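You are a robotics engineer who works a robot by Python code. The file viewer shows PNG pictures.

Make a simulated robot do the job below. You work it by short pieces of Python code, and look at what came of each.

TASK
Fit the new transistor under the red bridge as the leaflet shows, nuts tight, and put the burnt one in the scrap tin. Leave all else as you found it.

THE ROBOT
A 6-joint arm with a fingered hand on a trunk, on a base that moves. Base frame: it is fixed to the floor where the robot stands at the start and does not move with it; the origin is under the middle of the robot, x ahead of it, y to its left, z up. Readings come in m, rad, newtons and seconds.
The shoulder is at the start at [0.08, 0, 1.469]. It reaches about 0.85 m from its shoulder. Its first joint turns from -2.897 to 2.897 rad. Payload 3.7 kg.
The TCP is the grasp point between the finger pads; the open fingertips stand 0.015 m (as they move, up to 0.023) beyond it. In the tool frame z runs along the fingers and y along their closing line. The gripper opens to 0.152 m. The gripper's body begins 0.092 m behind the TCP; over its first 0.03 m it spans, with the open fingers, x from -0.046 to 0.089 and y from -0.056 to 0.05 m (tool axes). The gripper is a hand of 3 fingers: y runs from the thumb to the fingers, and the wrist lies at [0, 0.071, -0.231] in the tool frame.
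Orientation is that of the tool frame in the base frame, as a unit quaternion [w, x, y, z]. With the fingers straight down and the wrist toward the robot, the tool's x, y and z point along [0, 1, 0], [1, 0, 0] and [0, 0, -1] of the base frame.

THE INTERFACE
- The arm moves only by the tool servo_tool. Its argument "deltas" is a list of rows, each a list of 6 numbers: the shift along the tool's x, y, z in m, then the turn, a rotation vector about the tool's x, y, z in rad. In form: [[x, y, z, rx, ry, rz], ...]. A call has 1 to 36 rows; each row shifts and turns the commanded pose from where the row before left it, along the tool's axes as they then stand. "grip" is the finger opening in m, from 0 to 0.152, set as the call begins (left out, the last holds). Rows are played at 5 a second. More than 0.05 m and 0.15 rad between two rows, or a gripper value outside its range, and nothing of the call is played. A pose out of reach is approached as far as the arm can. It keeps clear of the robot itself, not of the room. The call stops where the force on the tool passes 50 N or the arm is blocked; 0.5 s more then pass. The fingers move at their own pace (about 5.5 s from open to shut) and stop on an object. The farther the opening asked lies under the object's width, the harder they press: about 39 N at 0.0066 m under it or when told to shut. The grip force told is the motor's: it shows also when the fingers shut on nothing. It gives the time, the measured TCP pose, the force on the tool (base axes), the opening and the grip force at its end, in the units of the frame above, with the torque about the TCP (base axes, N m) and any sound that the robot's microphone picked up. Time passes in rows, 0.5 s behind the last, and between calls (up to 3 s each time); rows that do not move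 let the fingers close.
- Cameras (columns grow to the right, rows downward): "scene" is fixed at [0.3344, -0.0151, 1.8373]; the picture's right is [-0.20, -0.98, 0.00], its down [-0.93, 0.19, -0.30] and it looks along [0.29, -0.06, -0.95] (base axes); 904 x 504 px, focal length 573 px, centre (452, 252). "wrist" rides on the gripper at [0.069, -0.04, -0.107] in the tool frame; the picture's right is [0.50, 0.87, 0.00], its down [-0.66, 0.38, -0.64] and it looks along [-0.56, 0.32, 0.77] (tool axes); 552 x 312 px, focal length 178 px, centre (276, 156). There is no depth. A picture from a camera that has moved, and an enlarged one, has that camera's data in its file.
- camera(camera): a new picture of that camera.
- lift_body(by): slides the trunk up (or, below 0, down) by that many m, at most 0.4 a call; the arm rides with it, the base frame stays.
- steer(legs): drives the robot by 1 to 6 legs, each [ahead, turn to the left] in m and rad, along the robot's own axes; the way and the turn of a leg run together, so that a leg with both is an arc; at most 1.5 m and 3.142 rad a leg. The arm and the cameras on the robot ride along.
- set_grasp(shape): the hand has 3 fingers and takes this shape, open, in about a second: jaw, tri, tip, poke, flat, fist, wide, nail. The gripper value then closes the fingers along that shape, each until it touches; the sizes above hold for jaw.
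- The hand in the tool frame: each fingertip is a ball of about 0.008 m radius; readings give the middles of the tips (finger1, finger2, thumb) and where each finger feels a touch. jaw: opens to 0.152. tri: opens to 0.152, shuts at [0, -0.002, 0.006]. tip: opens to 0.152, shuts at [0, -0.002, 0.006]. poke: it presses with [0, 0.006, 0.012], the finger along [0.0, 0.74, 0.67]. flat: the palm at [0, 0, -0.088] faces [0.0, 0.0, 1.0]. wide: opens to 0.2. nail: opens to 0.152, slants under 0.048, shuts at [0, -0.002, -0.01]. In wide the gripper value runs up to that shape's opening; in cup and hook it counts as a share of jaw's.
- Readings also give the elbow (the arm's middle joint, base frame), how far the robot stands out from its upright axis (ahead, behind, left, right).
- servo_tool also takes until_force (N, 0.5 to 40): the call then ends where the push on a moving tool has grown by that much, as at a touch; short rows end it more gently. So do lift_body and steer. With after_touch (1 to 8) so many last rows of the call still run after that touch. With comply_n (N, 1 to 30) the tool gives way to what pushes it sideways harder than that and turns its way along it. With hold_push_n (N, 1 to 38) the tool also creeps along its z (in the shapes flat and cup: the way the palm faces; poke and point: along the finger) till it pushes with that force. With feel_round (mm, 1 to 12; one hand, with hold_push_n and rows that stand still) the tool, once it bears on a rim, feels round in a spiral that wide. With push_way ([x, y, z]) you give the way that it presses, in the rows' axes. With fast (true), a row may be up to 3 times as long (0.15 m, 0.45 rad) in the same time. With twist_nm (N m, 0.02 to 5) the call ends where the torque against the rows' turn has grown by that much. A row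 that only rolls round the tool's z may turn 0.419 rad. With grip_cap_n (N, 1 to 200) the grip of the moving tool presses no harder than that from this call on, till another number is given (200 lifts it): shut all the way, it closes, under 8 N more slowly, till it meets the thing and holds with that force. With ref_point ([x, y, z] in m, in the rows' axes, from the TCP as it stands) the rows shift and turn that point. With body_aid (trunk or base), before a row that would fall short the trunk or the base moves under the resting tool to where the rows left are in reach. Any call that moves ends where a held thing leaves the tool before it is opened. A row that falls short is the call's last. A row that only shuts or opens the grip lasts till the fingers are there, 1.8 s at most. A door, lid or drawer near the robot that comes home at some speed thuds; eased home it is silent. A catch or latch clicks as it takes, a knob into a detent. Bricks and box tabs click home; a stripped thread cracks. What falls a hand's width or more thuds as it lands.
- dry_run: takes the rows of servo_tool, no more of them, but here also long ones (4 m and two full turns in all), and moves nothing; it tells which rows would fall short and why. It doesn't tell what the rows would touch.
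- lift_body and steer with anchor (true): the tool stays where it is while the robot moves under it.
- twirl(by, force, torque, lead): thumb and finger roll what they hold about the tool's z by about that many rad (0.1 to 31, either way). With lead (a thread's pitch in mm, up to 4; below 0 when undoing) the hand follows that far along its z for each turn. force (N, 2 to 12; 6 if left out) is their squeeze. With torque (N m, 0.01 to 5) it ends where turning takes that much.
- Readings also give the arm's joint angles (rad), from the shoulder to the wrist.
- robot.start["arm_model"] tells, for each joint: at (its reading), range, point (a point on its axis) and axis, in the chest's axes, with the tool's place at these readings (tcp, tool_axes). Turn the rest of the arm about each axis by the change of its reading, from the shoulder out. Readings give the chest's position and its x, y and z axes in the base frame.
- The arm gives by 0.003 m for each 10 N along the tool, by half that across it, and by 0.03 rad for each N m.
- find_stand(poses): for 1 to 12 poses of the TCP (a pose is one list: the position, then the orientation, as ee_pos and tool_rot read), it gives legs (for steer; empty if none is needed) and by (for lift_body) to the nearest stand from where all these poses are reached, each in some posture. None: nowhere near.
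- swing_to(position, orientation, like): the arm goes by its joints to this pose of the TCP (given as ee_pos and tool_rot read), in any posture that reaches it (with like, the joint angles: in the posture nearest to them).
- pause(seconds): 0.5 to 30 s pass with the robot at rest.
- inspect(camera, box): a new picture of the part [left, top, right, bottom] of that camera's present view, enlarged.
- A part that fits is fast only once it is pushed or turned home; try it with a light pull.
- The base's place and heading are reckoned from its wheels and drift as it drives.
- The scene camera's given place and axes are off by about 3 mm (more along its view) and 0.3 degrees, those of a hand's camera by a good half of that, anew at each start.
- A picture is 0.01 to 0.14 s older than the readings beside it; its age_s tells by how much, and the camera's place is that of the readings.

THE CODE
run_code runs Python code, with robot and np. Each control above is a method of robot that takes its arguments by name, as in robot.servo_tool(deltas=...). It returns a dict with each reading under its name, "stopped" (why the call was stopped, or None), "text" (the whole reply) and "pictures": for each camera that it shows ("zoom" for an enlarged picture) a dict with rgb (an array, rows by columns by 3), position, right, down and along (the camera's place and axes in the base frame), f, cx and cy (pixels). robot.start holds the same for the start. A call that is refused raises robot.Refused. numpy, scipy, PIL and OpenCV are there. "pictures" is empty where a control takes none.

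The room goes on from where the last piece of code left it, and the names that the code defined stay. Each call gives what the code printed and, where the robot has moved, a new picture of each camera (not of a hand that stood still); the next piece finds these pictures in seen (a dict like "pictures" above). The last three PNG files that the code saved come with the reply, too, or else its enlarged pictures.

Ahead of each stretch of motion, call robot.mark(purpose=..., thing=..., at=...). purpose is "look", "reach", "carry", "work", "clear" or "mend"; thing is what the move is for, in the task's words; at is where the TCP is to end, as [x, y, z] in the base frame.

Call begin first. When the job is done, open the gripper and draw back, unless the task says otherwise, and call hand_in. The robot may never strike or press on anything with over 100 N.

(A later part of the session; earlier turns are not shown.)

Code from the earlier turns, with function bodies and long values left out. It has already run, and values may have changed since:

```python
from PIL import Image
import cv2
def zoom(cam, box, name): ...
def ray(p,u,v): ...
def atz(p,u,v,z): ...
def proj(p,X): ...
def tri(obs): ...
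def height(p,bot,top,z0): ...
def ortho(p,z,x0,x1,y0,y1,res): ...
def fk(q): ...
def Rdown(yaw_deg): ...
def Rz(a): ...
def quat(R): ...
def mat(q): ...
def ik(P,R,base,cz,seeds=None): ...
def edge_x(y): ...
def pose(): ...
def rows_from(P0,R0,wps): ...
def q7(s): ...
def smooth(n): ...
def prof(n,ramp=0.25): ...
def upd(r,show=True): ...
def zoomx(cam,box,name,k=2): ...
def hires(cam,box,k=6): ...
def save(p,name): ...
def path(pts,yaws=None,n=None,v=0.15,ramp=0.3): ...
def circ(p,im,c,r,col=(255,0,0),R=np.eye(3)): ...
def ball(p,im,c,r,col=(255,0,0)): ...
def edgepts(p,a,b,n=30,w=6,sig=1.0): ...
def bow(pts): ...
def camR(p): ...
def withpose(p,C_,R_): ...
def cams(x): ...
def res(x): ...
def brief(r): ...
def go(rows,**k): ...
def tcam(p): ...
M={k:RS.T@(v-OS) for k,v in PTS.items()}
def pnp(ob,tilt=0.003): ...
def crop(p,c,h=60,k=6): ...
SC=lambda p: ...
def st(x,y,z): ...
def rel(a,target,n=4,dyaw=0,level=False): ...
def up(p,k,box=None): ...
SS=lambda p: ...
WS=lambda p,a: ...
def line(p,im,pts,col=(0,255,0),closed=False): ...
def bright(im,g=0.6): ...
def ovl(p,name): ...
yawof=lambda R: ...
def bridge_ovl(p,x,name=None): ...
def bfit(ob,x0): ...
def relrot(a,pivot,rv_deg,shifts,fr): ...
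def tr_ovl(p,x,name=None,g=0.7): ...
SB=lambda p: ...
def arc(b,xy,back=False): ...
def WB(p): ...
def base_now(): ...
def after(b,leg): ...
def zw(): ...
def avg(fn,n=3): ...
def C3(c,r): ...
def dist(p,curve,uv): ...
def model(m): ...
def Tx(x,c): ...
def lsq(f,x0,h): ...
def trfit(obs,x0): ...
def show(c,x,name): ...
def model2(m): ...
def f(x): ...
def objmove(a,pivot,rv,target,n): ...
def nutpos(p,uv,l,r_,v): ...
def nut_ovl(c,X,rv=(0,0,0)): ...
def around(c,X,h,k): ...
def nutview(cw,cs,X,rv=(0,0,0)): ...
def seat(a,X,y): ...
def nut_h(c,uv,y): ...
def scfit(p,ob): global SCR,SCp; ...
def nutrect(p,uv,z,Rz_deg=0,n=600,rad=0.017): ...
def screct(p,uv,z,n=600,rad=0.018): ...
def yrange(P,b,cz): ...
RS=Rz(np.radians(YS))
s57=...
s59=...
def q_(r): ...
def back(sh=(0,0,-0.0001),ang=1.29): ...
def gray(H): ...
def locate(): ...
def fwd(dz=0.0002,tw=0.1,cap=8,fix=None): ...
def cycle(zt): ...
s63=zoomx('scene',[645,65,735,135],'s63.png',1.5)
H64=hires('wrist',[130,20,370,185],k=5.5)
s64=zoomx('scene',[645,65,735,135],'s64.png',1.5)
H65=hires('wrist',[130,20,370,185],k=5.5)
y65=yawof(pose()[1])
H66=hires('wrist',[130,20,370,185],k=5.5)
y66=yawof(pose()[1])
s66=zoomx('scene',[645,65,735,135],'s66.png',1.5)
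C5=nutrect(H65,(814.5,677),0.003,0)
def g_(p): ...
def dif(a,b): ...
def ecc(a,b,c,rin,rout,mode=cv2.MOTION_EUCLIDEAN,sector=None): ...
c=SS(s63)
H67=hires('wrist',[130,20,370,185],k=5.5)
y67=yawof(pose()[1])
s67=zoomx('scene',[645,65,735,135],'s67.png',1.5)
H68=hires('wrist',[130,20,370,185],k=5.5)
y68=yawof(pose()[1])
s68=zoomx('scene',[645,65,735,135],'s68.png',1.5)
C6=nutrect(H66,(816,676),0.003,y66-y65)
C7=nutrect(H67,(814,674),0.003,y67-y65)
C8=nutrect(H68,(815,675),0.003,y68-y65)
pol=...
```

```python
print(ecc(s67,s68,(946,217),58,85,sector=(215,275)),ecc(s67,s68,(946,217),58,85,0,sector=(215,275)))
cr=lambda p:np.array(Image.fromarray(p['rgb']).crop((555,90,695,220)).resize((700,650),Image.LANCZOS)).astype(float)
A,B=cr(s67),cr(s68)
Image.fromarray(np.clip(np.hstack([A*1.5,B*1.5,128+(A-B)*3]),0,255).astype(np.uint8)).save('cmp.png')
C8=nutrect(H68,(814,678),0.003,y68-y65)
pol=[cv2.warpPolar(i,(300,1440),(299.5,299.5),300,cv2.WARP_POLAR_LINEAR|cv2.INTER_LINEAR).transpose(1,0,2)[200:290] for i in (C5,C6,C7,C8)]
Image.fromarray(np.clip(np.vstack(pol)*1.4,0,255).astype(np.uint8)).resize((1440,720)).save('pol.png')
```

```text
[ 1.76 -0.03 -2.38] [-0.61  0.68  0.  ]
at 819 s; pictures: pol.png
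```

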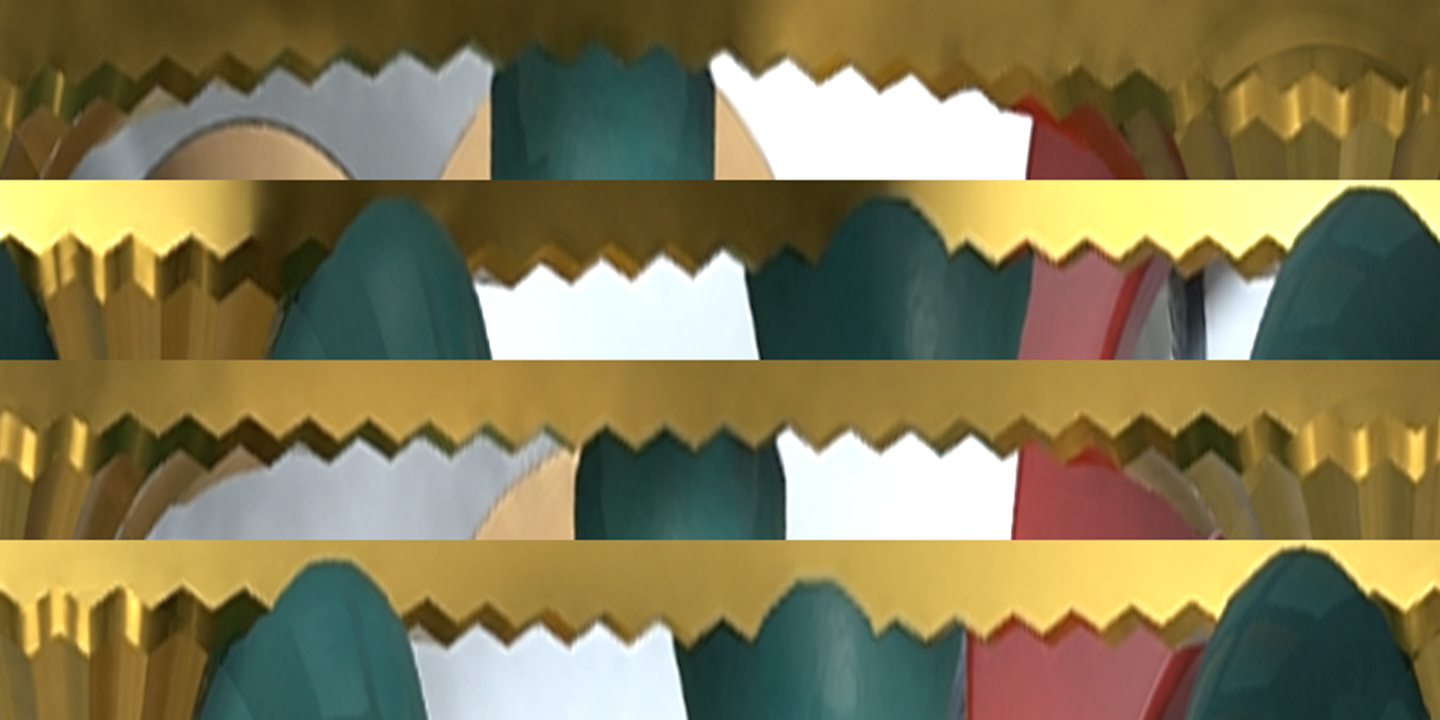

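```python
Image.fromarray(np.clip(np.hstack([A*1.5,B*1.5,128+(A-B)*3]),0,255).astype(np.uint8)).resize((1680,520)).save('cmpb.png')
def holec(H,uv):
    return uv
tiles=[]
for H,uv,y in ((H64,(813.5,679.5),176.1),(H65,(814.5,674.5),y65),(H66,(816,676.5),y66),(H67,(814,675),y67),(H68,(813.5,680),y68)):
    C=nutrect(H,uv,0.003,y-y65);tiles.append(C)
    cv2.drawMarker(C,(300,300),(255,0,0),cv2.MARKER_CROSS,20);cv2.circle(C,(300,300),60,(255,0,0),1)
    for k in range(24):
        an=np.radians(15*k+7.5);cv2.line(C,(int(300+225*np.cos(an)),int(300+225*np.sin(an))),(int(300+270*np.cos(an)),int(300+270*np.sin(an))),(255,0,0),1)
Image.fromarray(np.vstack([np.hstack(tiles[:3]),np.hstack(tiles[3:]+[tiles[0]*0])])).save('ph.png')
```

```text
at 819 s; pictures: cmpb.png, ph.png
```

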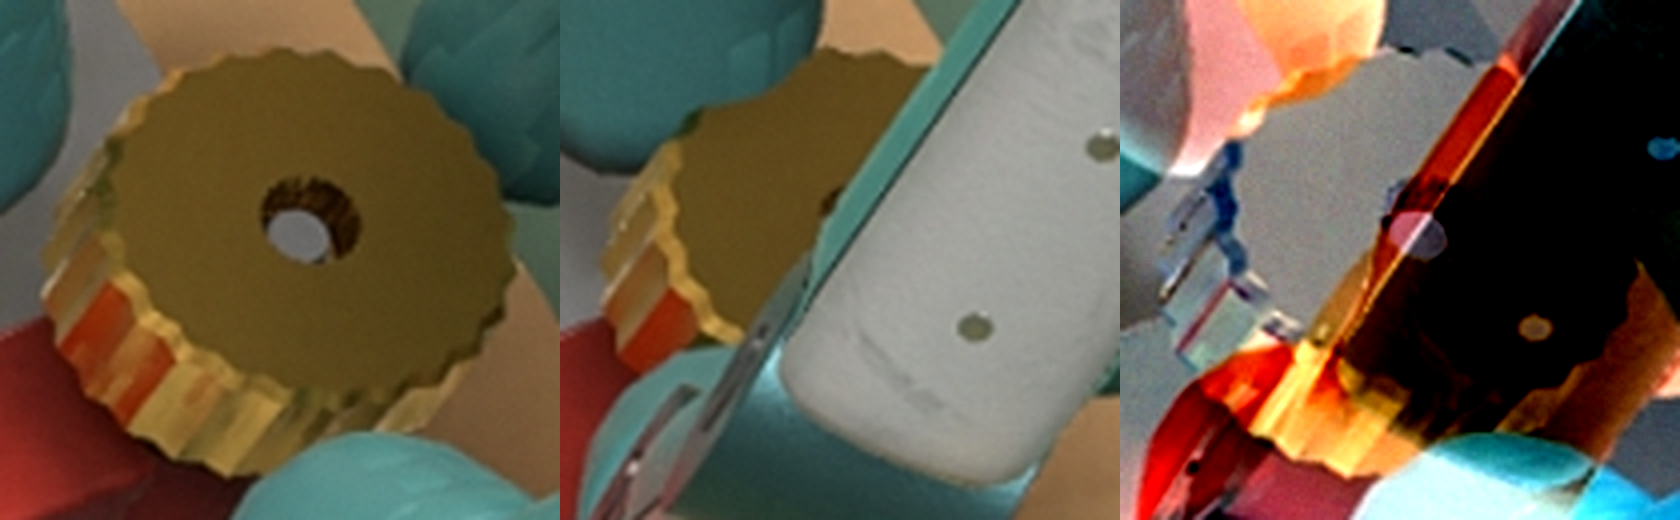

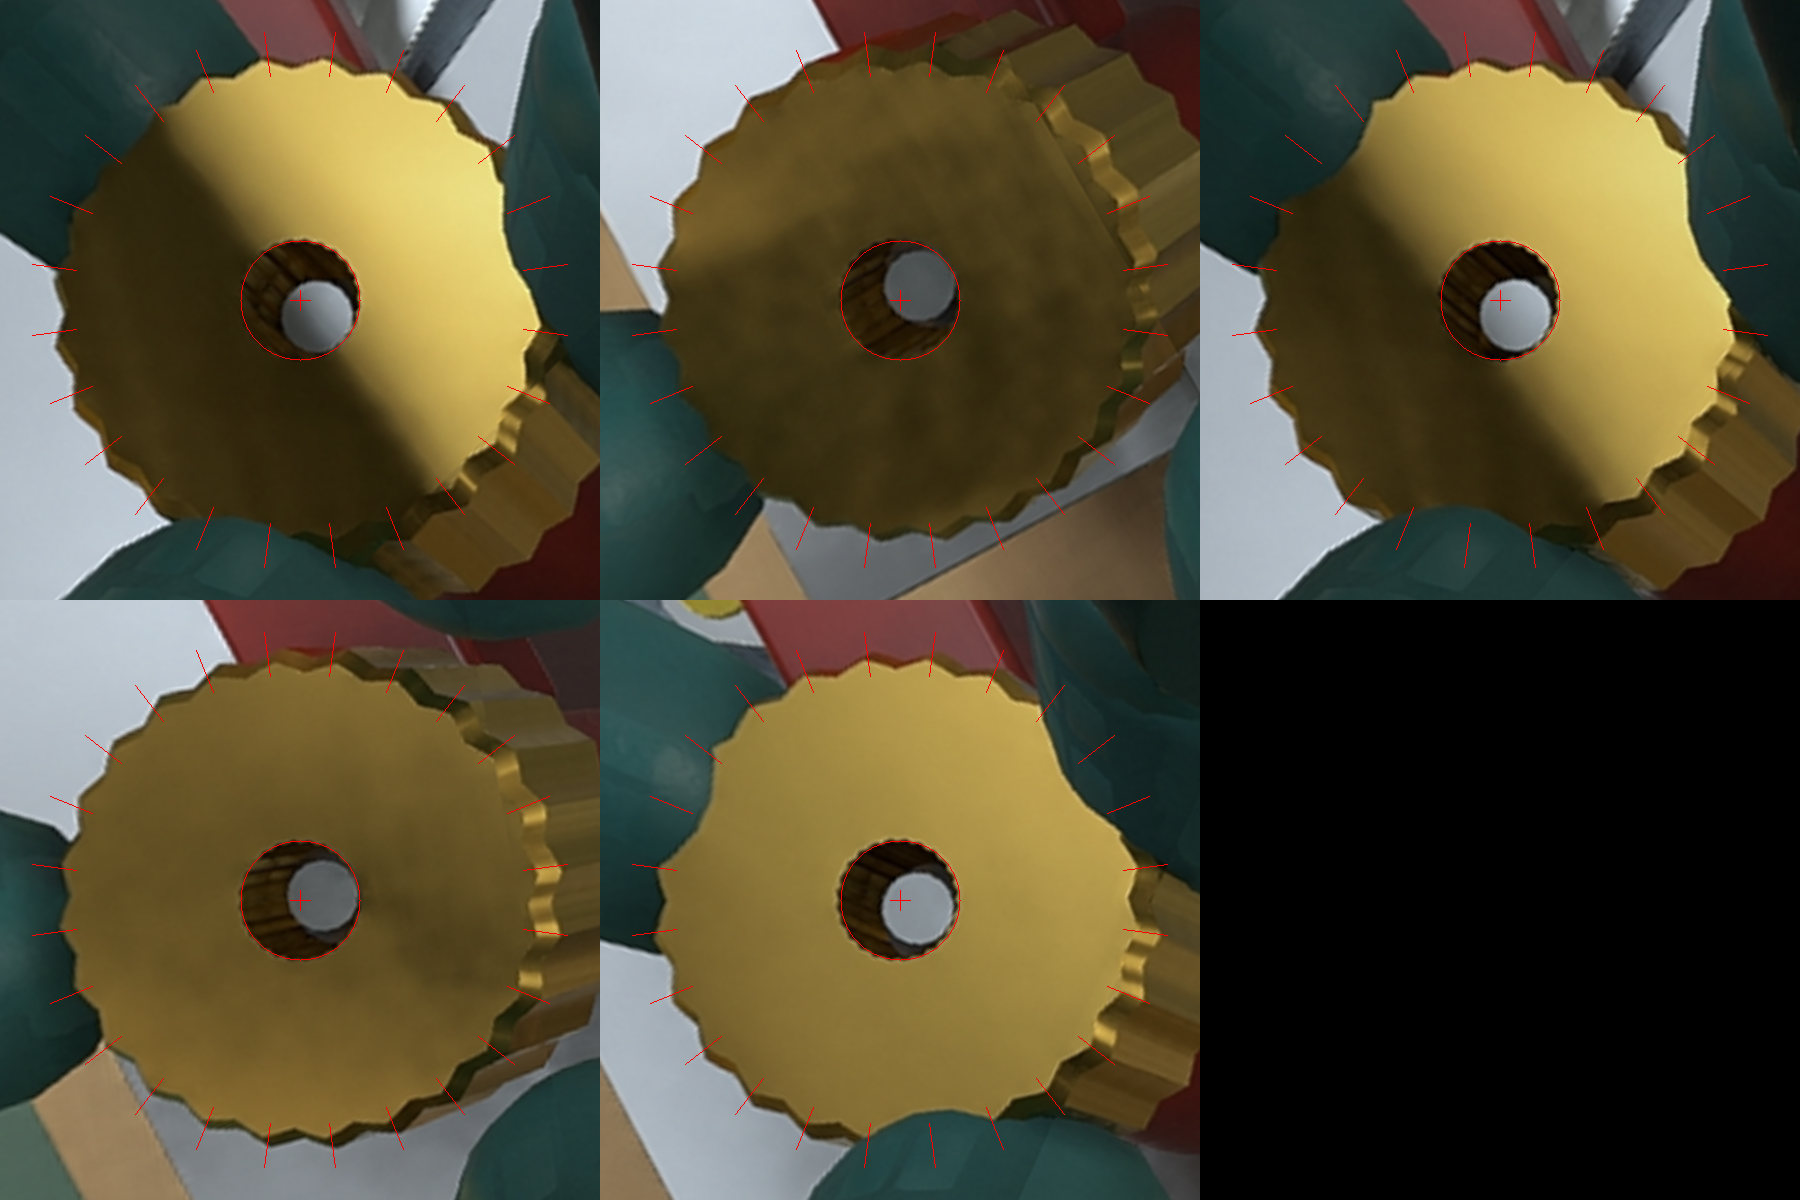

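```python
P,R=pose()
robot.mark(purpose='clear',thing='right nut',at=[float(v) for v in P])
r=go([[0]*6],grip=0.038)
T=P+RS@np.array([0,0.0886,0])
robot.mark(purpose='reach',thing='left nut',at=[float(v) for v in T])
P1,_=pose();T1=P1+RS@np.array([0,0.0886,0.020])
r=go(path([P1+[0,0,0.04],P1+[0,0,0.045],T1+[0,0,0.025],T1+[0,0,0.02],T1],235,v=0.11))
H69=hires('wrist',[190,20,410,185],k=5.5);Image.fromarray(H69['rgb']).save('h69.png')
```

```text
t 820.0 stop None pos [0.837, -0.6898, 0.866] yaw 195.5 F [0.2, 0.5, 0.9] T [-0.04, -0.01, 0.01] w 0.0385 ff 0.1 
 tips [[0.0241, 0.014, 0.0056], [-0.0241, 0.0129, 0.0058], [0.0008, -0.027, 0.006]] q [-0.436, 0.707, 0.0, 1.15, 0.422, -1.295, 2.48]
  > mean force: [-0.43, -0.55, 0.37]
  > joints allow a turn about the tool's z of: [0.349, -1.047]
t 822.1 stop None pos [0.8241, -0.6024, 0.8854] yaw 235.0 F [1.1, 0.5, -0.2] T [-0.01, -0.03, -0.02] w 0.0387 ff 0.1 
 tips [[0.0241, 0.014, 0.0056], [-0.0241, 0.0129, 0.0058], [0.0008, -0.027, 0.006]] q [-0.538, 0.712, 0.0, 1.218, 0.654, -1.651, 2.037]
  > joints allow a turn about the tool's z of: [0.873, -1.047]
at 822 s; pictures: scene, wrist, h69.png
```

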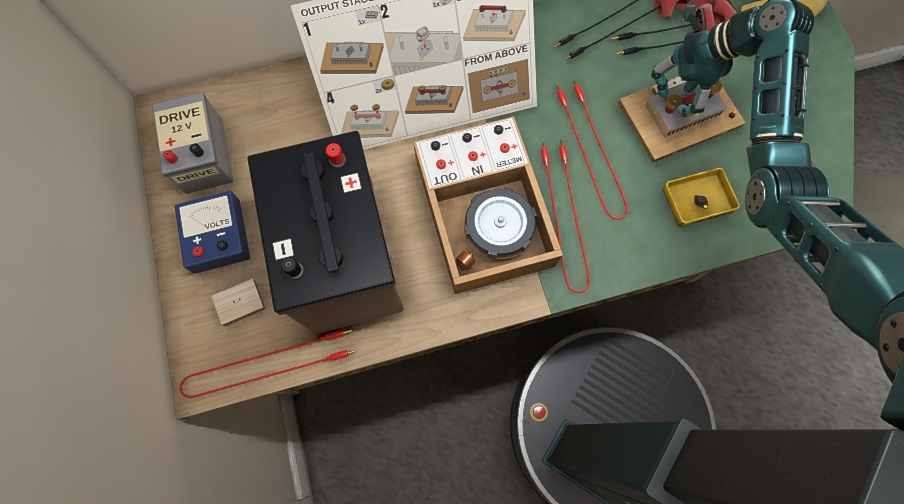

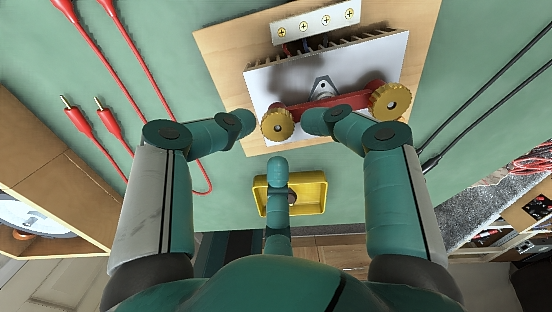

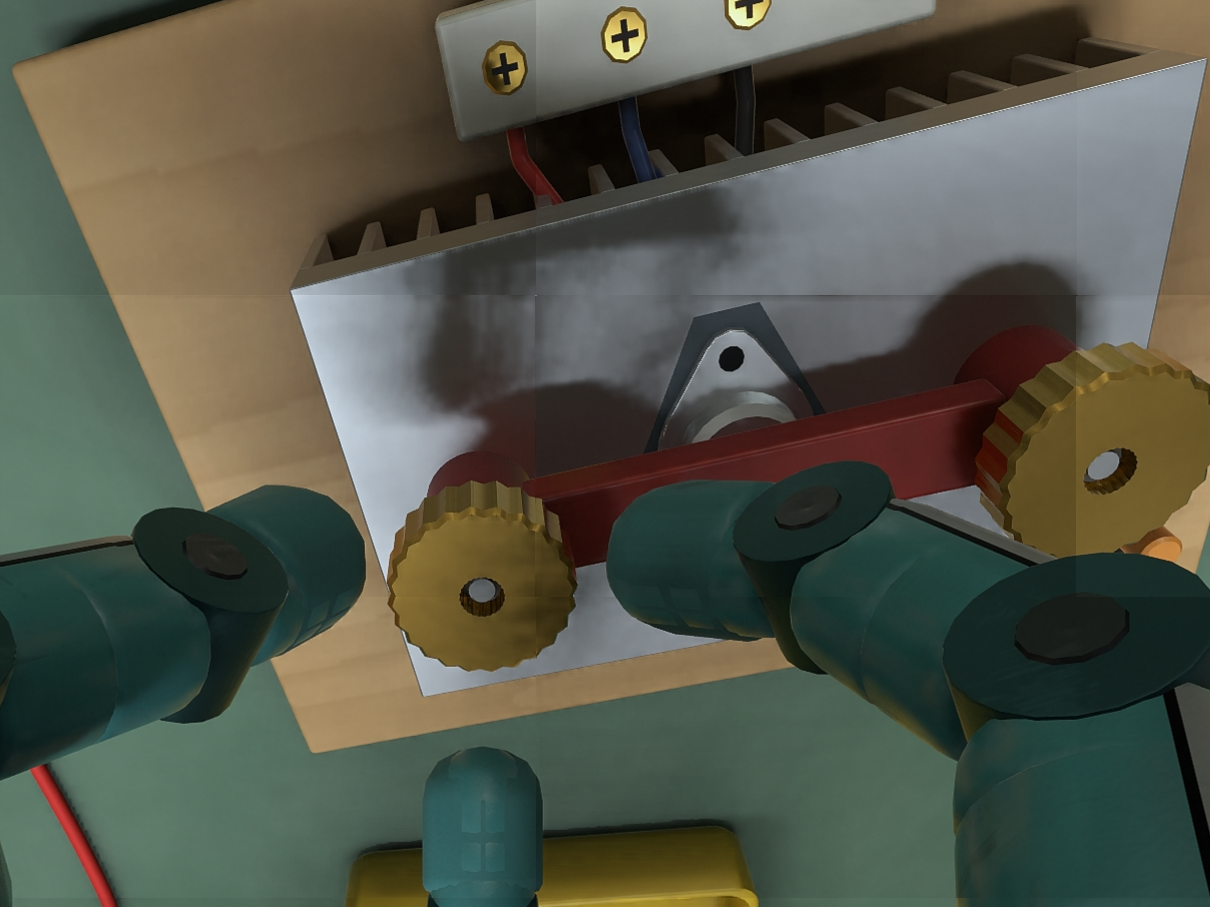

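```python
ob=[(H69,'sBL',(290.5,291)),(H69,'sBR',(1206.5,58)),(H69,'sFL',(424,697)),(H69,'mBL',(693,317.5)),(H69,'mBR',(760,302)),(H69,'studL',(482,590)),(H69,'studR',(1103.5,465.5))]
a69=pnp(ob)
res=max(np.abs(proj(tcam(H69),a69[1].T@(np.array(M[k])-a69[0]))-np.array(uv)).max() for _,k,uv in ob)
assert res<2.5 and np.linalg.norm(a69[0][:2]-[0,0.0443])<0.003
r=go(rel(a69,[0.0001,0.0446,0.0362],n=4,level=True),until_force=4)
if not r['stopped']:
    H70=hires('wrist',[190,20,410,185],k=5.5);y70=yawof(pose()[1])
    robot.mark(purpose='work',thing='left nut',at=[float(v) for v in pose()[0]])
    r=go([[0]*6]+[[0,0,0,0,0,0.025]]*30,grip=0.0,grip_cap_n=25,twist_nm=0.36)
    H71=hires('wrist',[190,20,410,185],k=5.5);y71=yawof(pose()[1]);Image.fromarray(H71['rgb']).save('h71.png')
    s71=zoomx('scene',[645,65,735,135],'s71.png',1.5)
    Image.fromarray(np.hstack([nutrect(H70,(485,677),0.003,0),nutrect(H71,(485,677),0.003,y71-y70)])).save('ph.png')
```

```text
tcp in stage mm [-0.6143 44.5812 55.0836] yaw 227.09 z axis [-0.0001 -0.0041 -1.    ] res [-0.3 -0.4 -0.1  0.2 -0.2 -0.1  1.3  0.7 -0.6  0.9 -0.5  0.1  0.3 -1.3  0.4  0.7]
t 823.4 stop None pos [0.8259, -0.6015, 0.8672] yaw 234.9 F [-1.0, 0.2, 0.0] T [-0.01, 0.03, 0.01] w 0.0387 ff 0.1 
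 tips [[0.0241, 0.014, 0.0056], [-0.0241, 0.0129, 0.0058], [0.0008, -0.027, 0.006]] q [-0.536, 0.703, 0.0, 1.157, 0.661, -1.595, 1.998]
  > joints allow a turn about the tool's z of: [0.873, -0.873]
t 832.1 stop stopped in row 24: the torque grew by the amount asked; the commanded pose is now the measured one pos [0.8261, -0.6038, 0.8664] yaw 205.6 F [0.0, -0.7, 0.2] T [-0.01, 0.01, 0.24] w 0.0226 ff 25.3 
 tips [[0.0158, 0.0091, 0.0063], [-0.0168, 0.0103, 0.0064], [0.0005, -0.0175, 0.0052]] q [-0.578, 0.602, 0.0, 1.351, 0.431, -1.398, 2.492]
  > touch: [[0.011, 0.0068, 0.0062], [-0.0126, 0.0075, 0.0054], [-0.0008, -0.012, 0.005]]
  > joints allow a turn about the tool's z of: [0.349, -1.396]
  > stopped in row 24: the torque grew by the amount asked; the commanded pose is now the measured one
at 832 s; pictures: scene, wrist, h71.png, s71.png, ph.png
```

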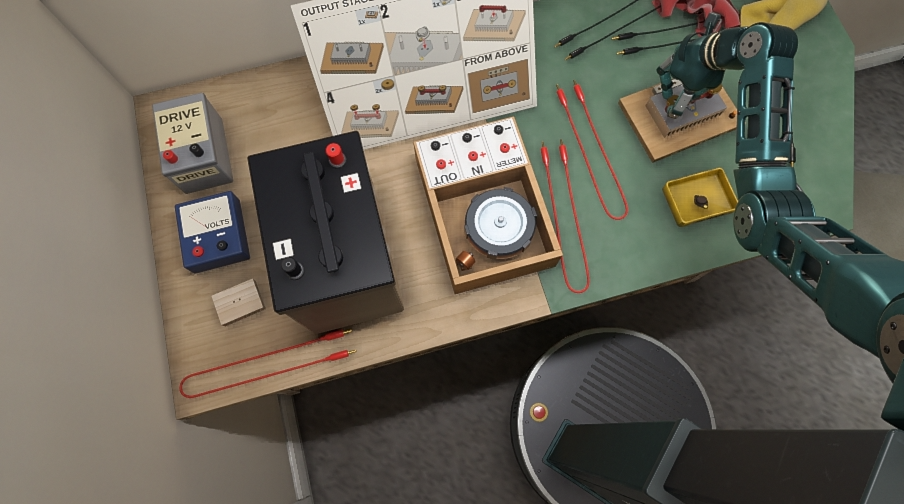

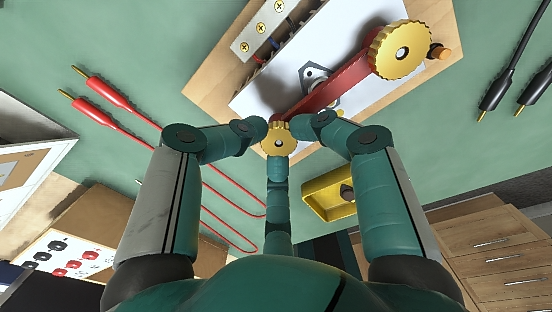

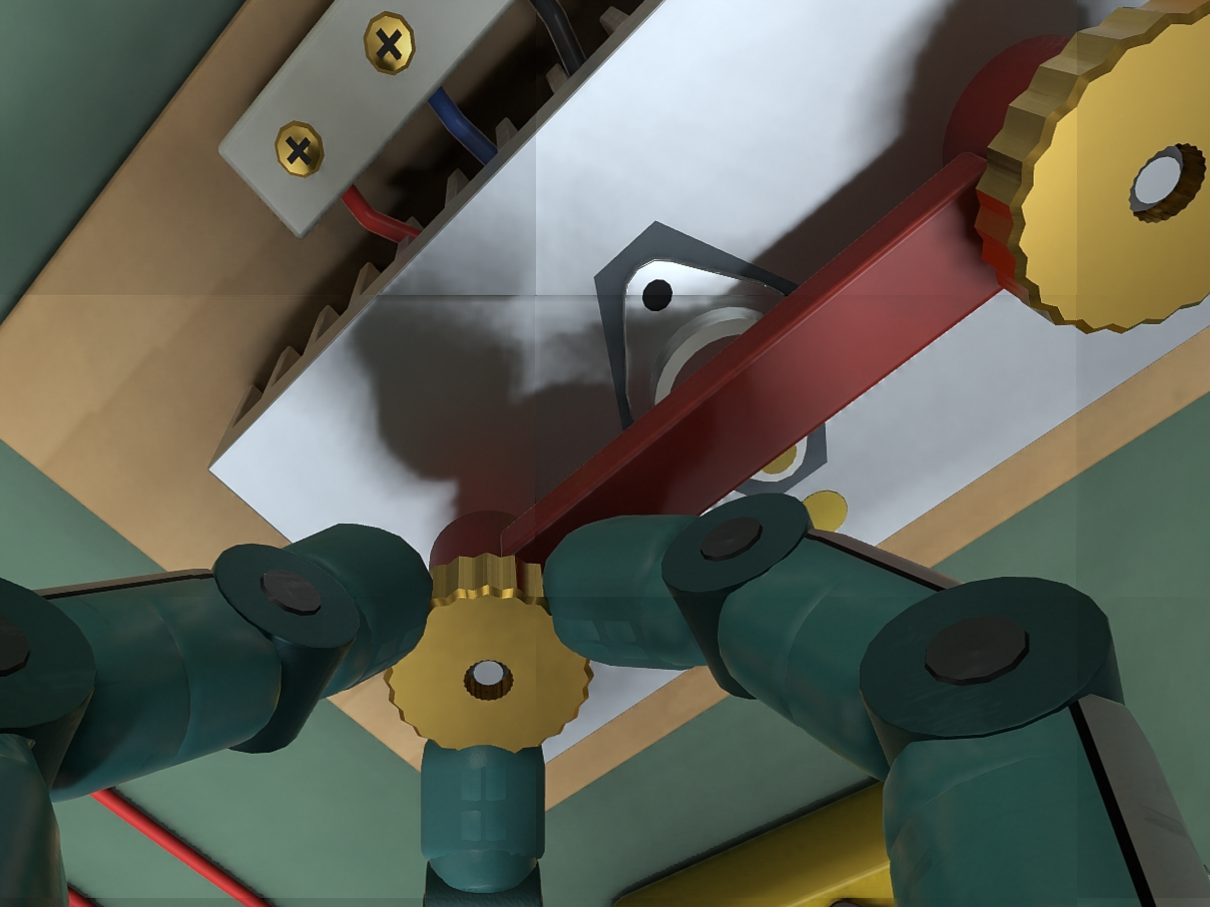

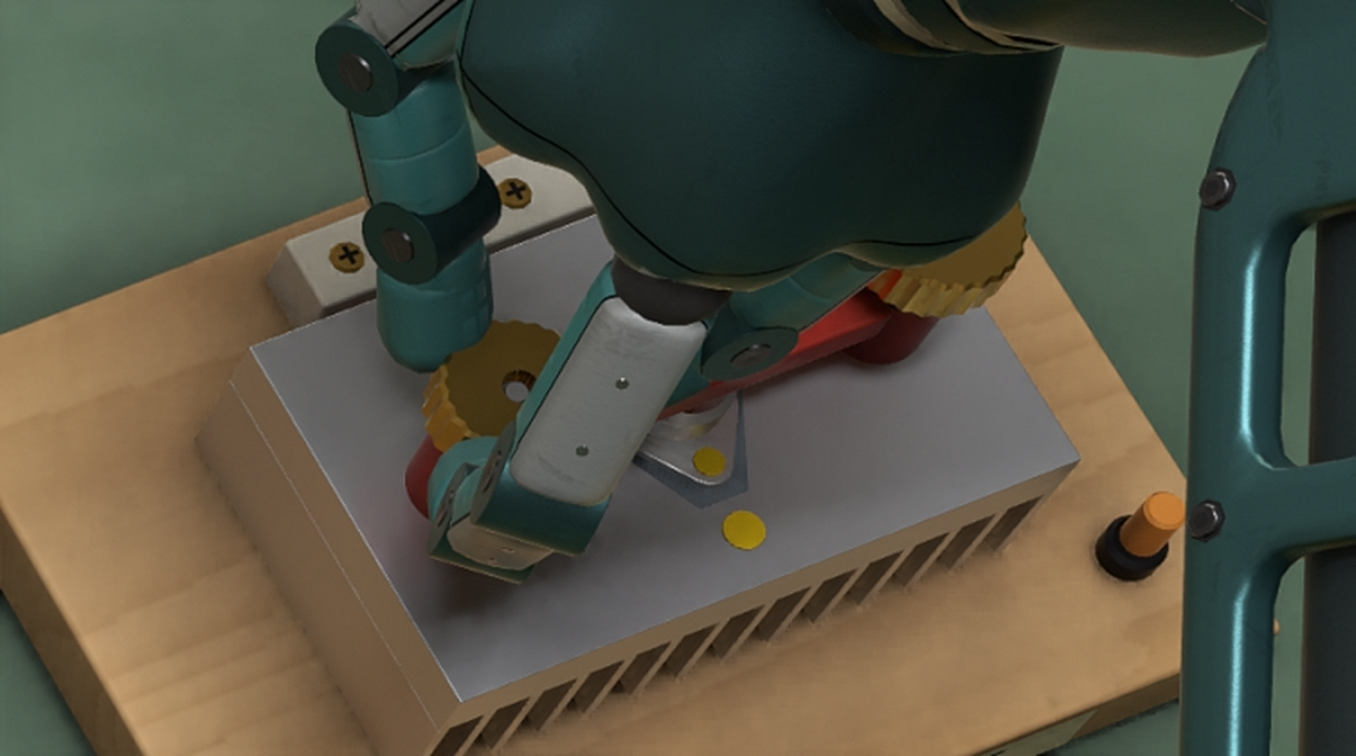

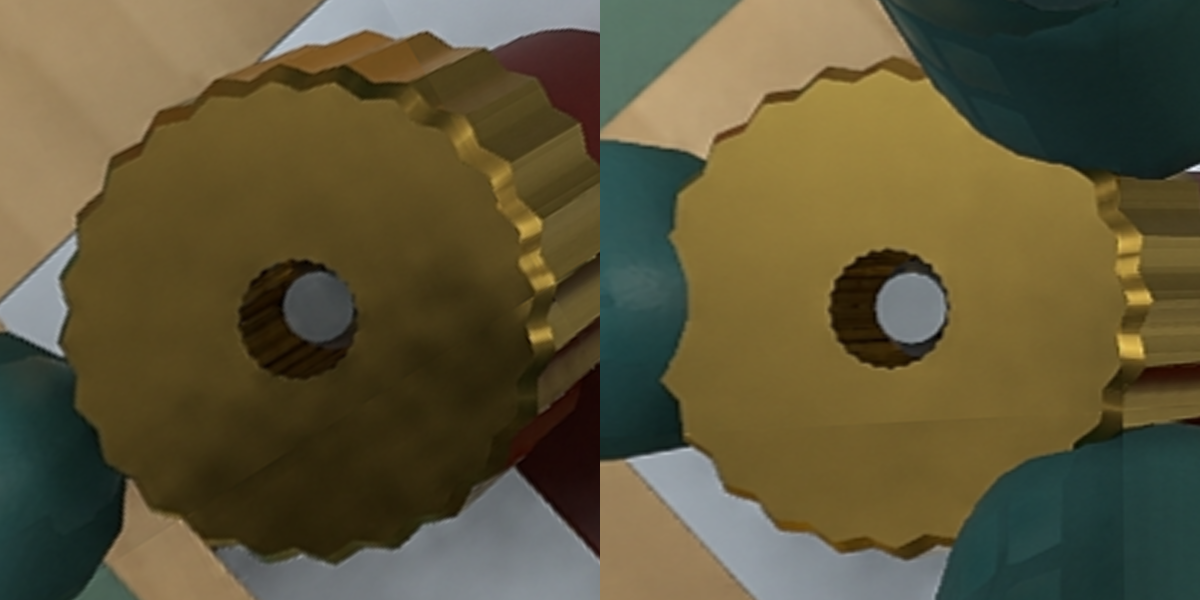

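```python
P,R=pose();T=np.array([0.76,-0.70,1.02])
rows=path([P+[0,0,0.08],P+[0,0,0.15],T],200,v=0.16)
d=robot.dry_run(deltas=rows);print(d['text'][-300:])
if 'every row is in reach' in d['text']:
    robot.mark(purpose='clear',thing='left nut',at=[float(v) for v in T])
    r=go([[0]*6],grip=0.038)
    r=go(rows,grip=0.09)
    s72=zoomx('scene',[645,65,735,135],'s72.png',1.5)
    t72=zoomx('scene',[655,160,750,232],'t72.png',1.2)
```

```text
every row is in reach
fingertips at the last pose, as now bent (base frame): [[0.756, -0.716, 1.014], [0.744, -0.685, 1.014], [0.775, -0.692, 1.015]]
t 833.2 stop None pos [0.8262, -0.6034, 0.8663] yaw 205.1 F [-0.1, -0.1, -0.2] T [0.0, 0.0, -0.03] w 0.0394 ff 0.1 
 tips [[0.0241, 0.0144, 0.0059], [-0.0242, 0.0143, 0.0056], [-0.0002, -0.0275, 0.0052]] q [-0.578, 0.602, 0.0, 1.353, 0.426, -1.395, 2.501]
  > mean force: [-0.25, -0.74, 0.66]
  > joints allow a turn about the tool's z of: [0.349, -1.396]
t 835.8 stop None pos [0.7602, -0.6988, 1.0206] yaw 199.5 F [0.8, 0.6, -0.1] T [0.0, 0.02, -0.01] w 0.089 ff 0.2 
 tips [[0.0457, 0.0265, 0.0057], [-0.0463, 0.0262, 0.0067], [0.0003, -0.053, 0.0061]] q [-0.34, 0.745, 0.0, 1.733, 0.529, -1.913, 2.641]
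  > joints allow a turn about the tool's z of: [0.524, -0.349]
at 836 s; pictures: scene, wrist, s72.png, t72.png
```

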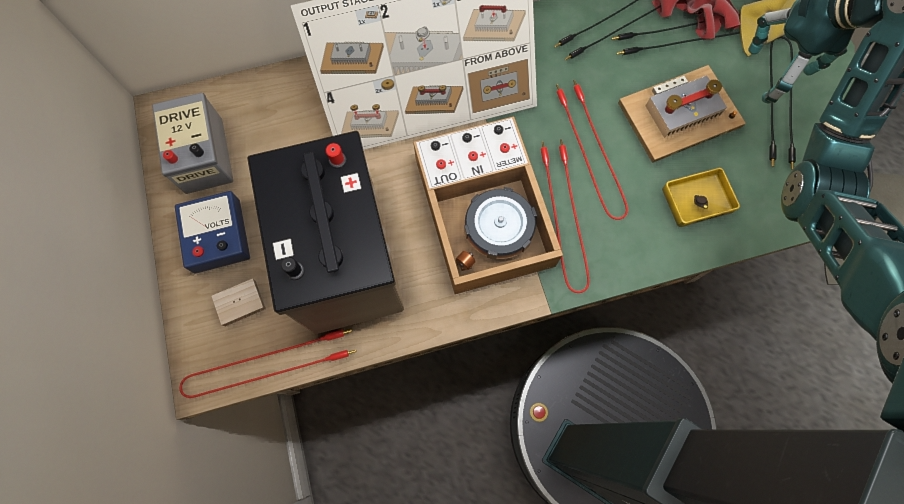

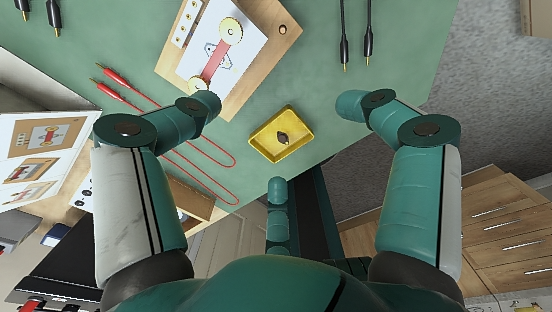

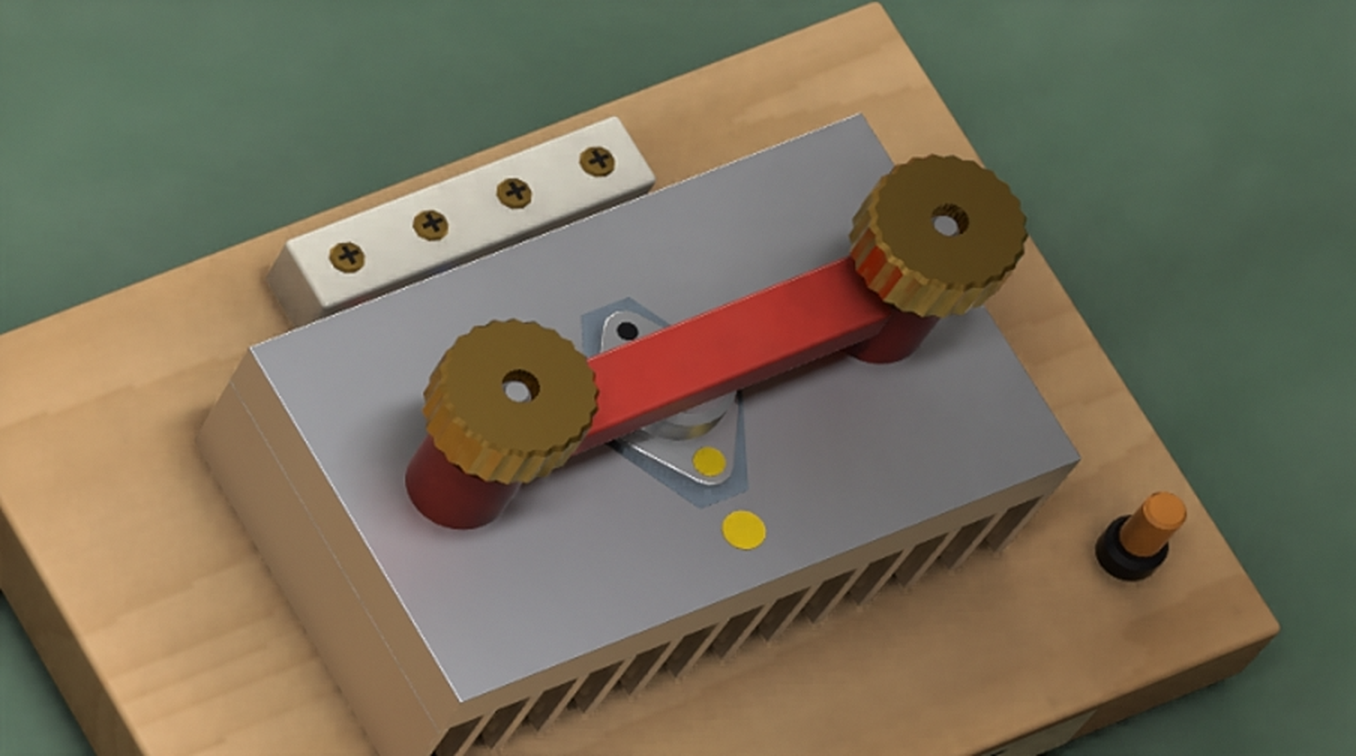

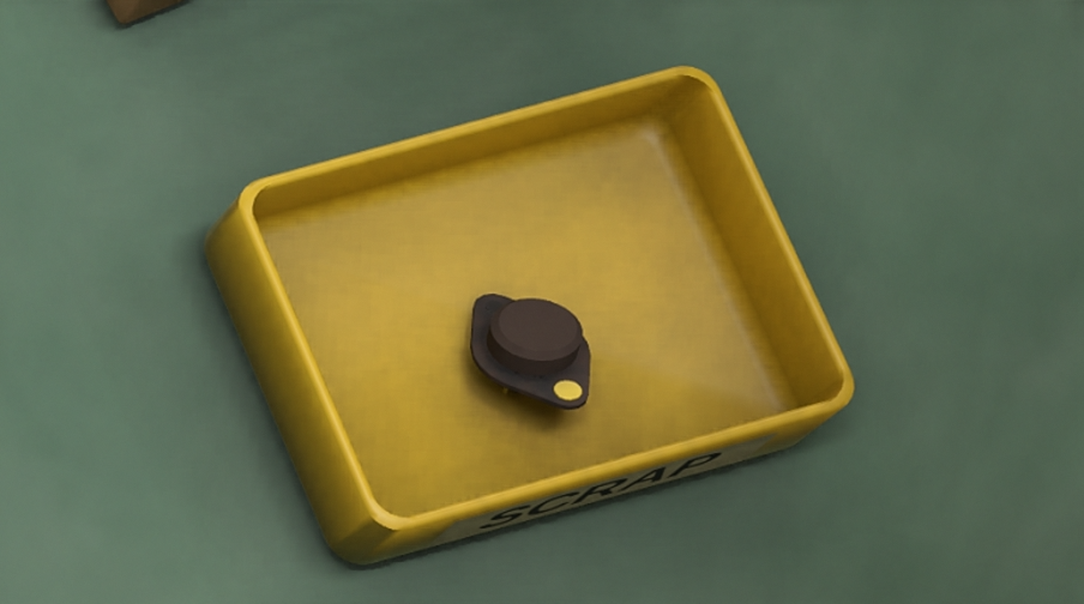

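```python
scfit(s72,[(k,(u/1.5,v/1.5)) for k,(u,v) in [('sBL',(250.5,348)),('sBR',(862,114)),('sFL',(461,701)),('sFR',(1080,460)),('dot',(744,530)),('studR',(946,226)),('studL',(517,391))]])
print(nut_h(SS(s72),(520.5/1.5,386.5/1.5),0.0443),nut_h(SS(s72),(950.5/1.5,219.5/1.5),-0.0443))
A=robot.start['pictures']['scene']['rgb'];B=robot.camera(camera='scene')['pictures']['scene']['rgb']
Image.fromarray(np.vstack([A,B,np.clip(128+(A.astype(float)-B)*1.5,0,255).astype(np.uint8)])).save('fin.png')
```

```text
board shift mm [4.5231 0.3563] deg 5.8013037734588035 [ 0.6 -0.9 -0.7  0.4  0.5 -0.3  0.2 -0.3 -0.4 -0.1 -0.1  0.7 -0.1  0.5]
[-0.0945 44.2409 32.6897] [  0.0502 -44.2724  33.2292]
at 836 s; pictures: fin.png
```

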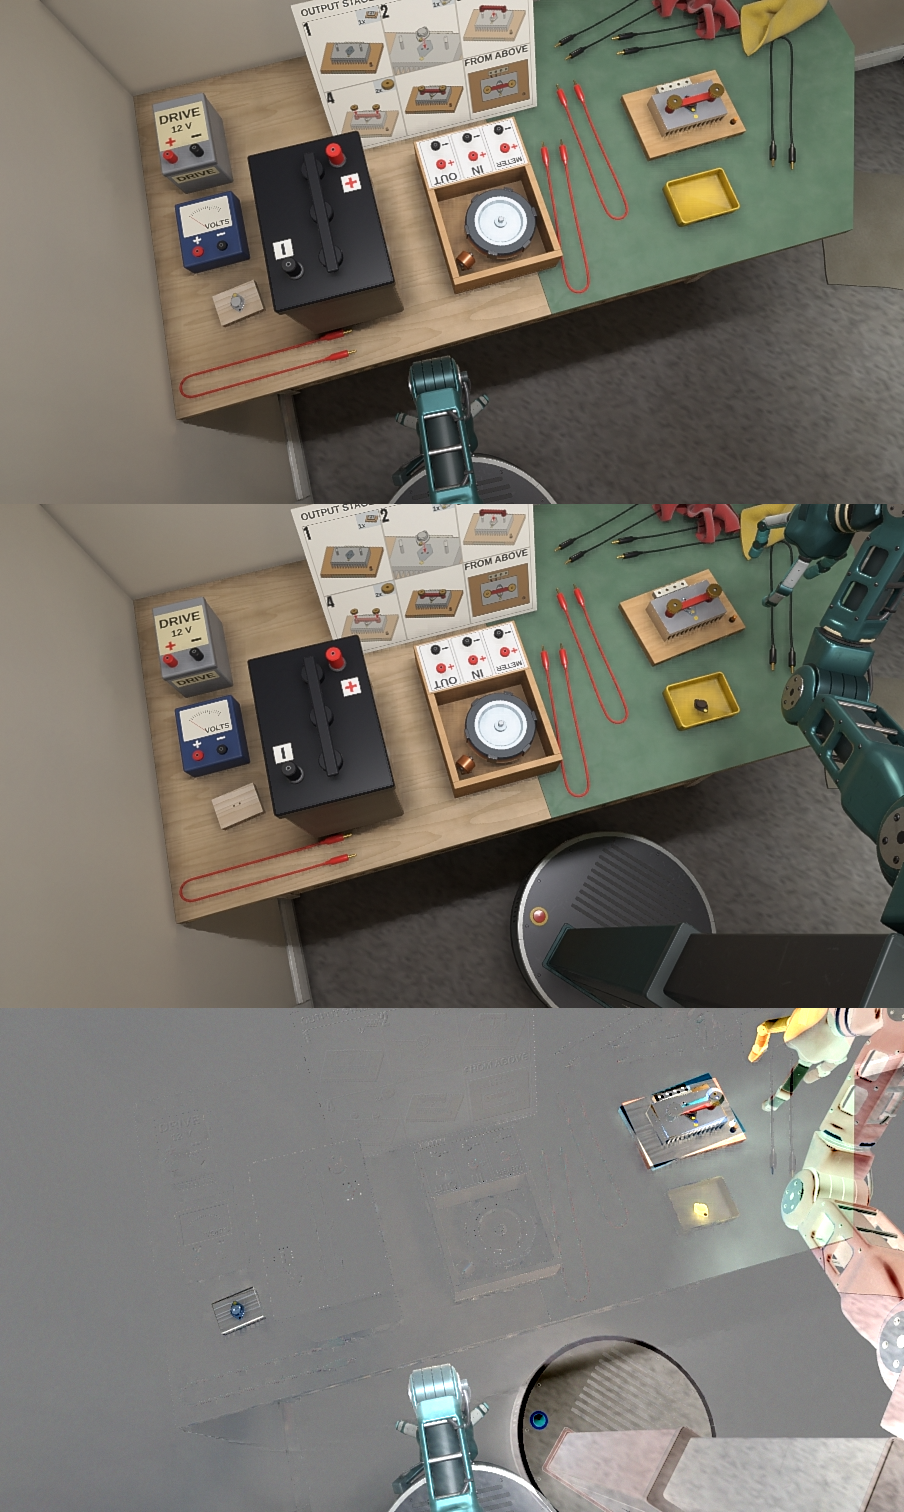

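Request:
hand_in()

```text
Handed in.
```

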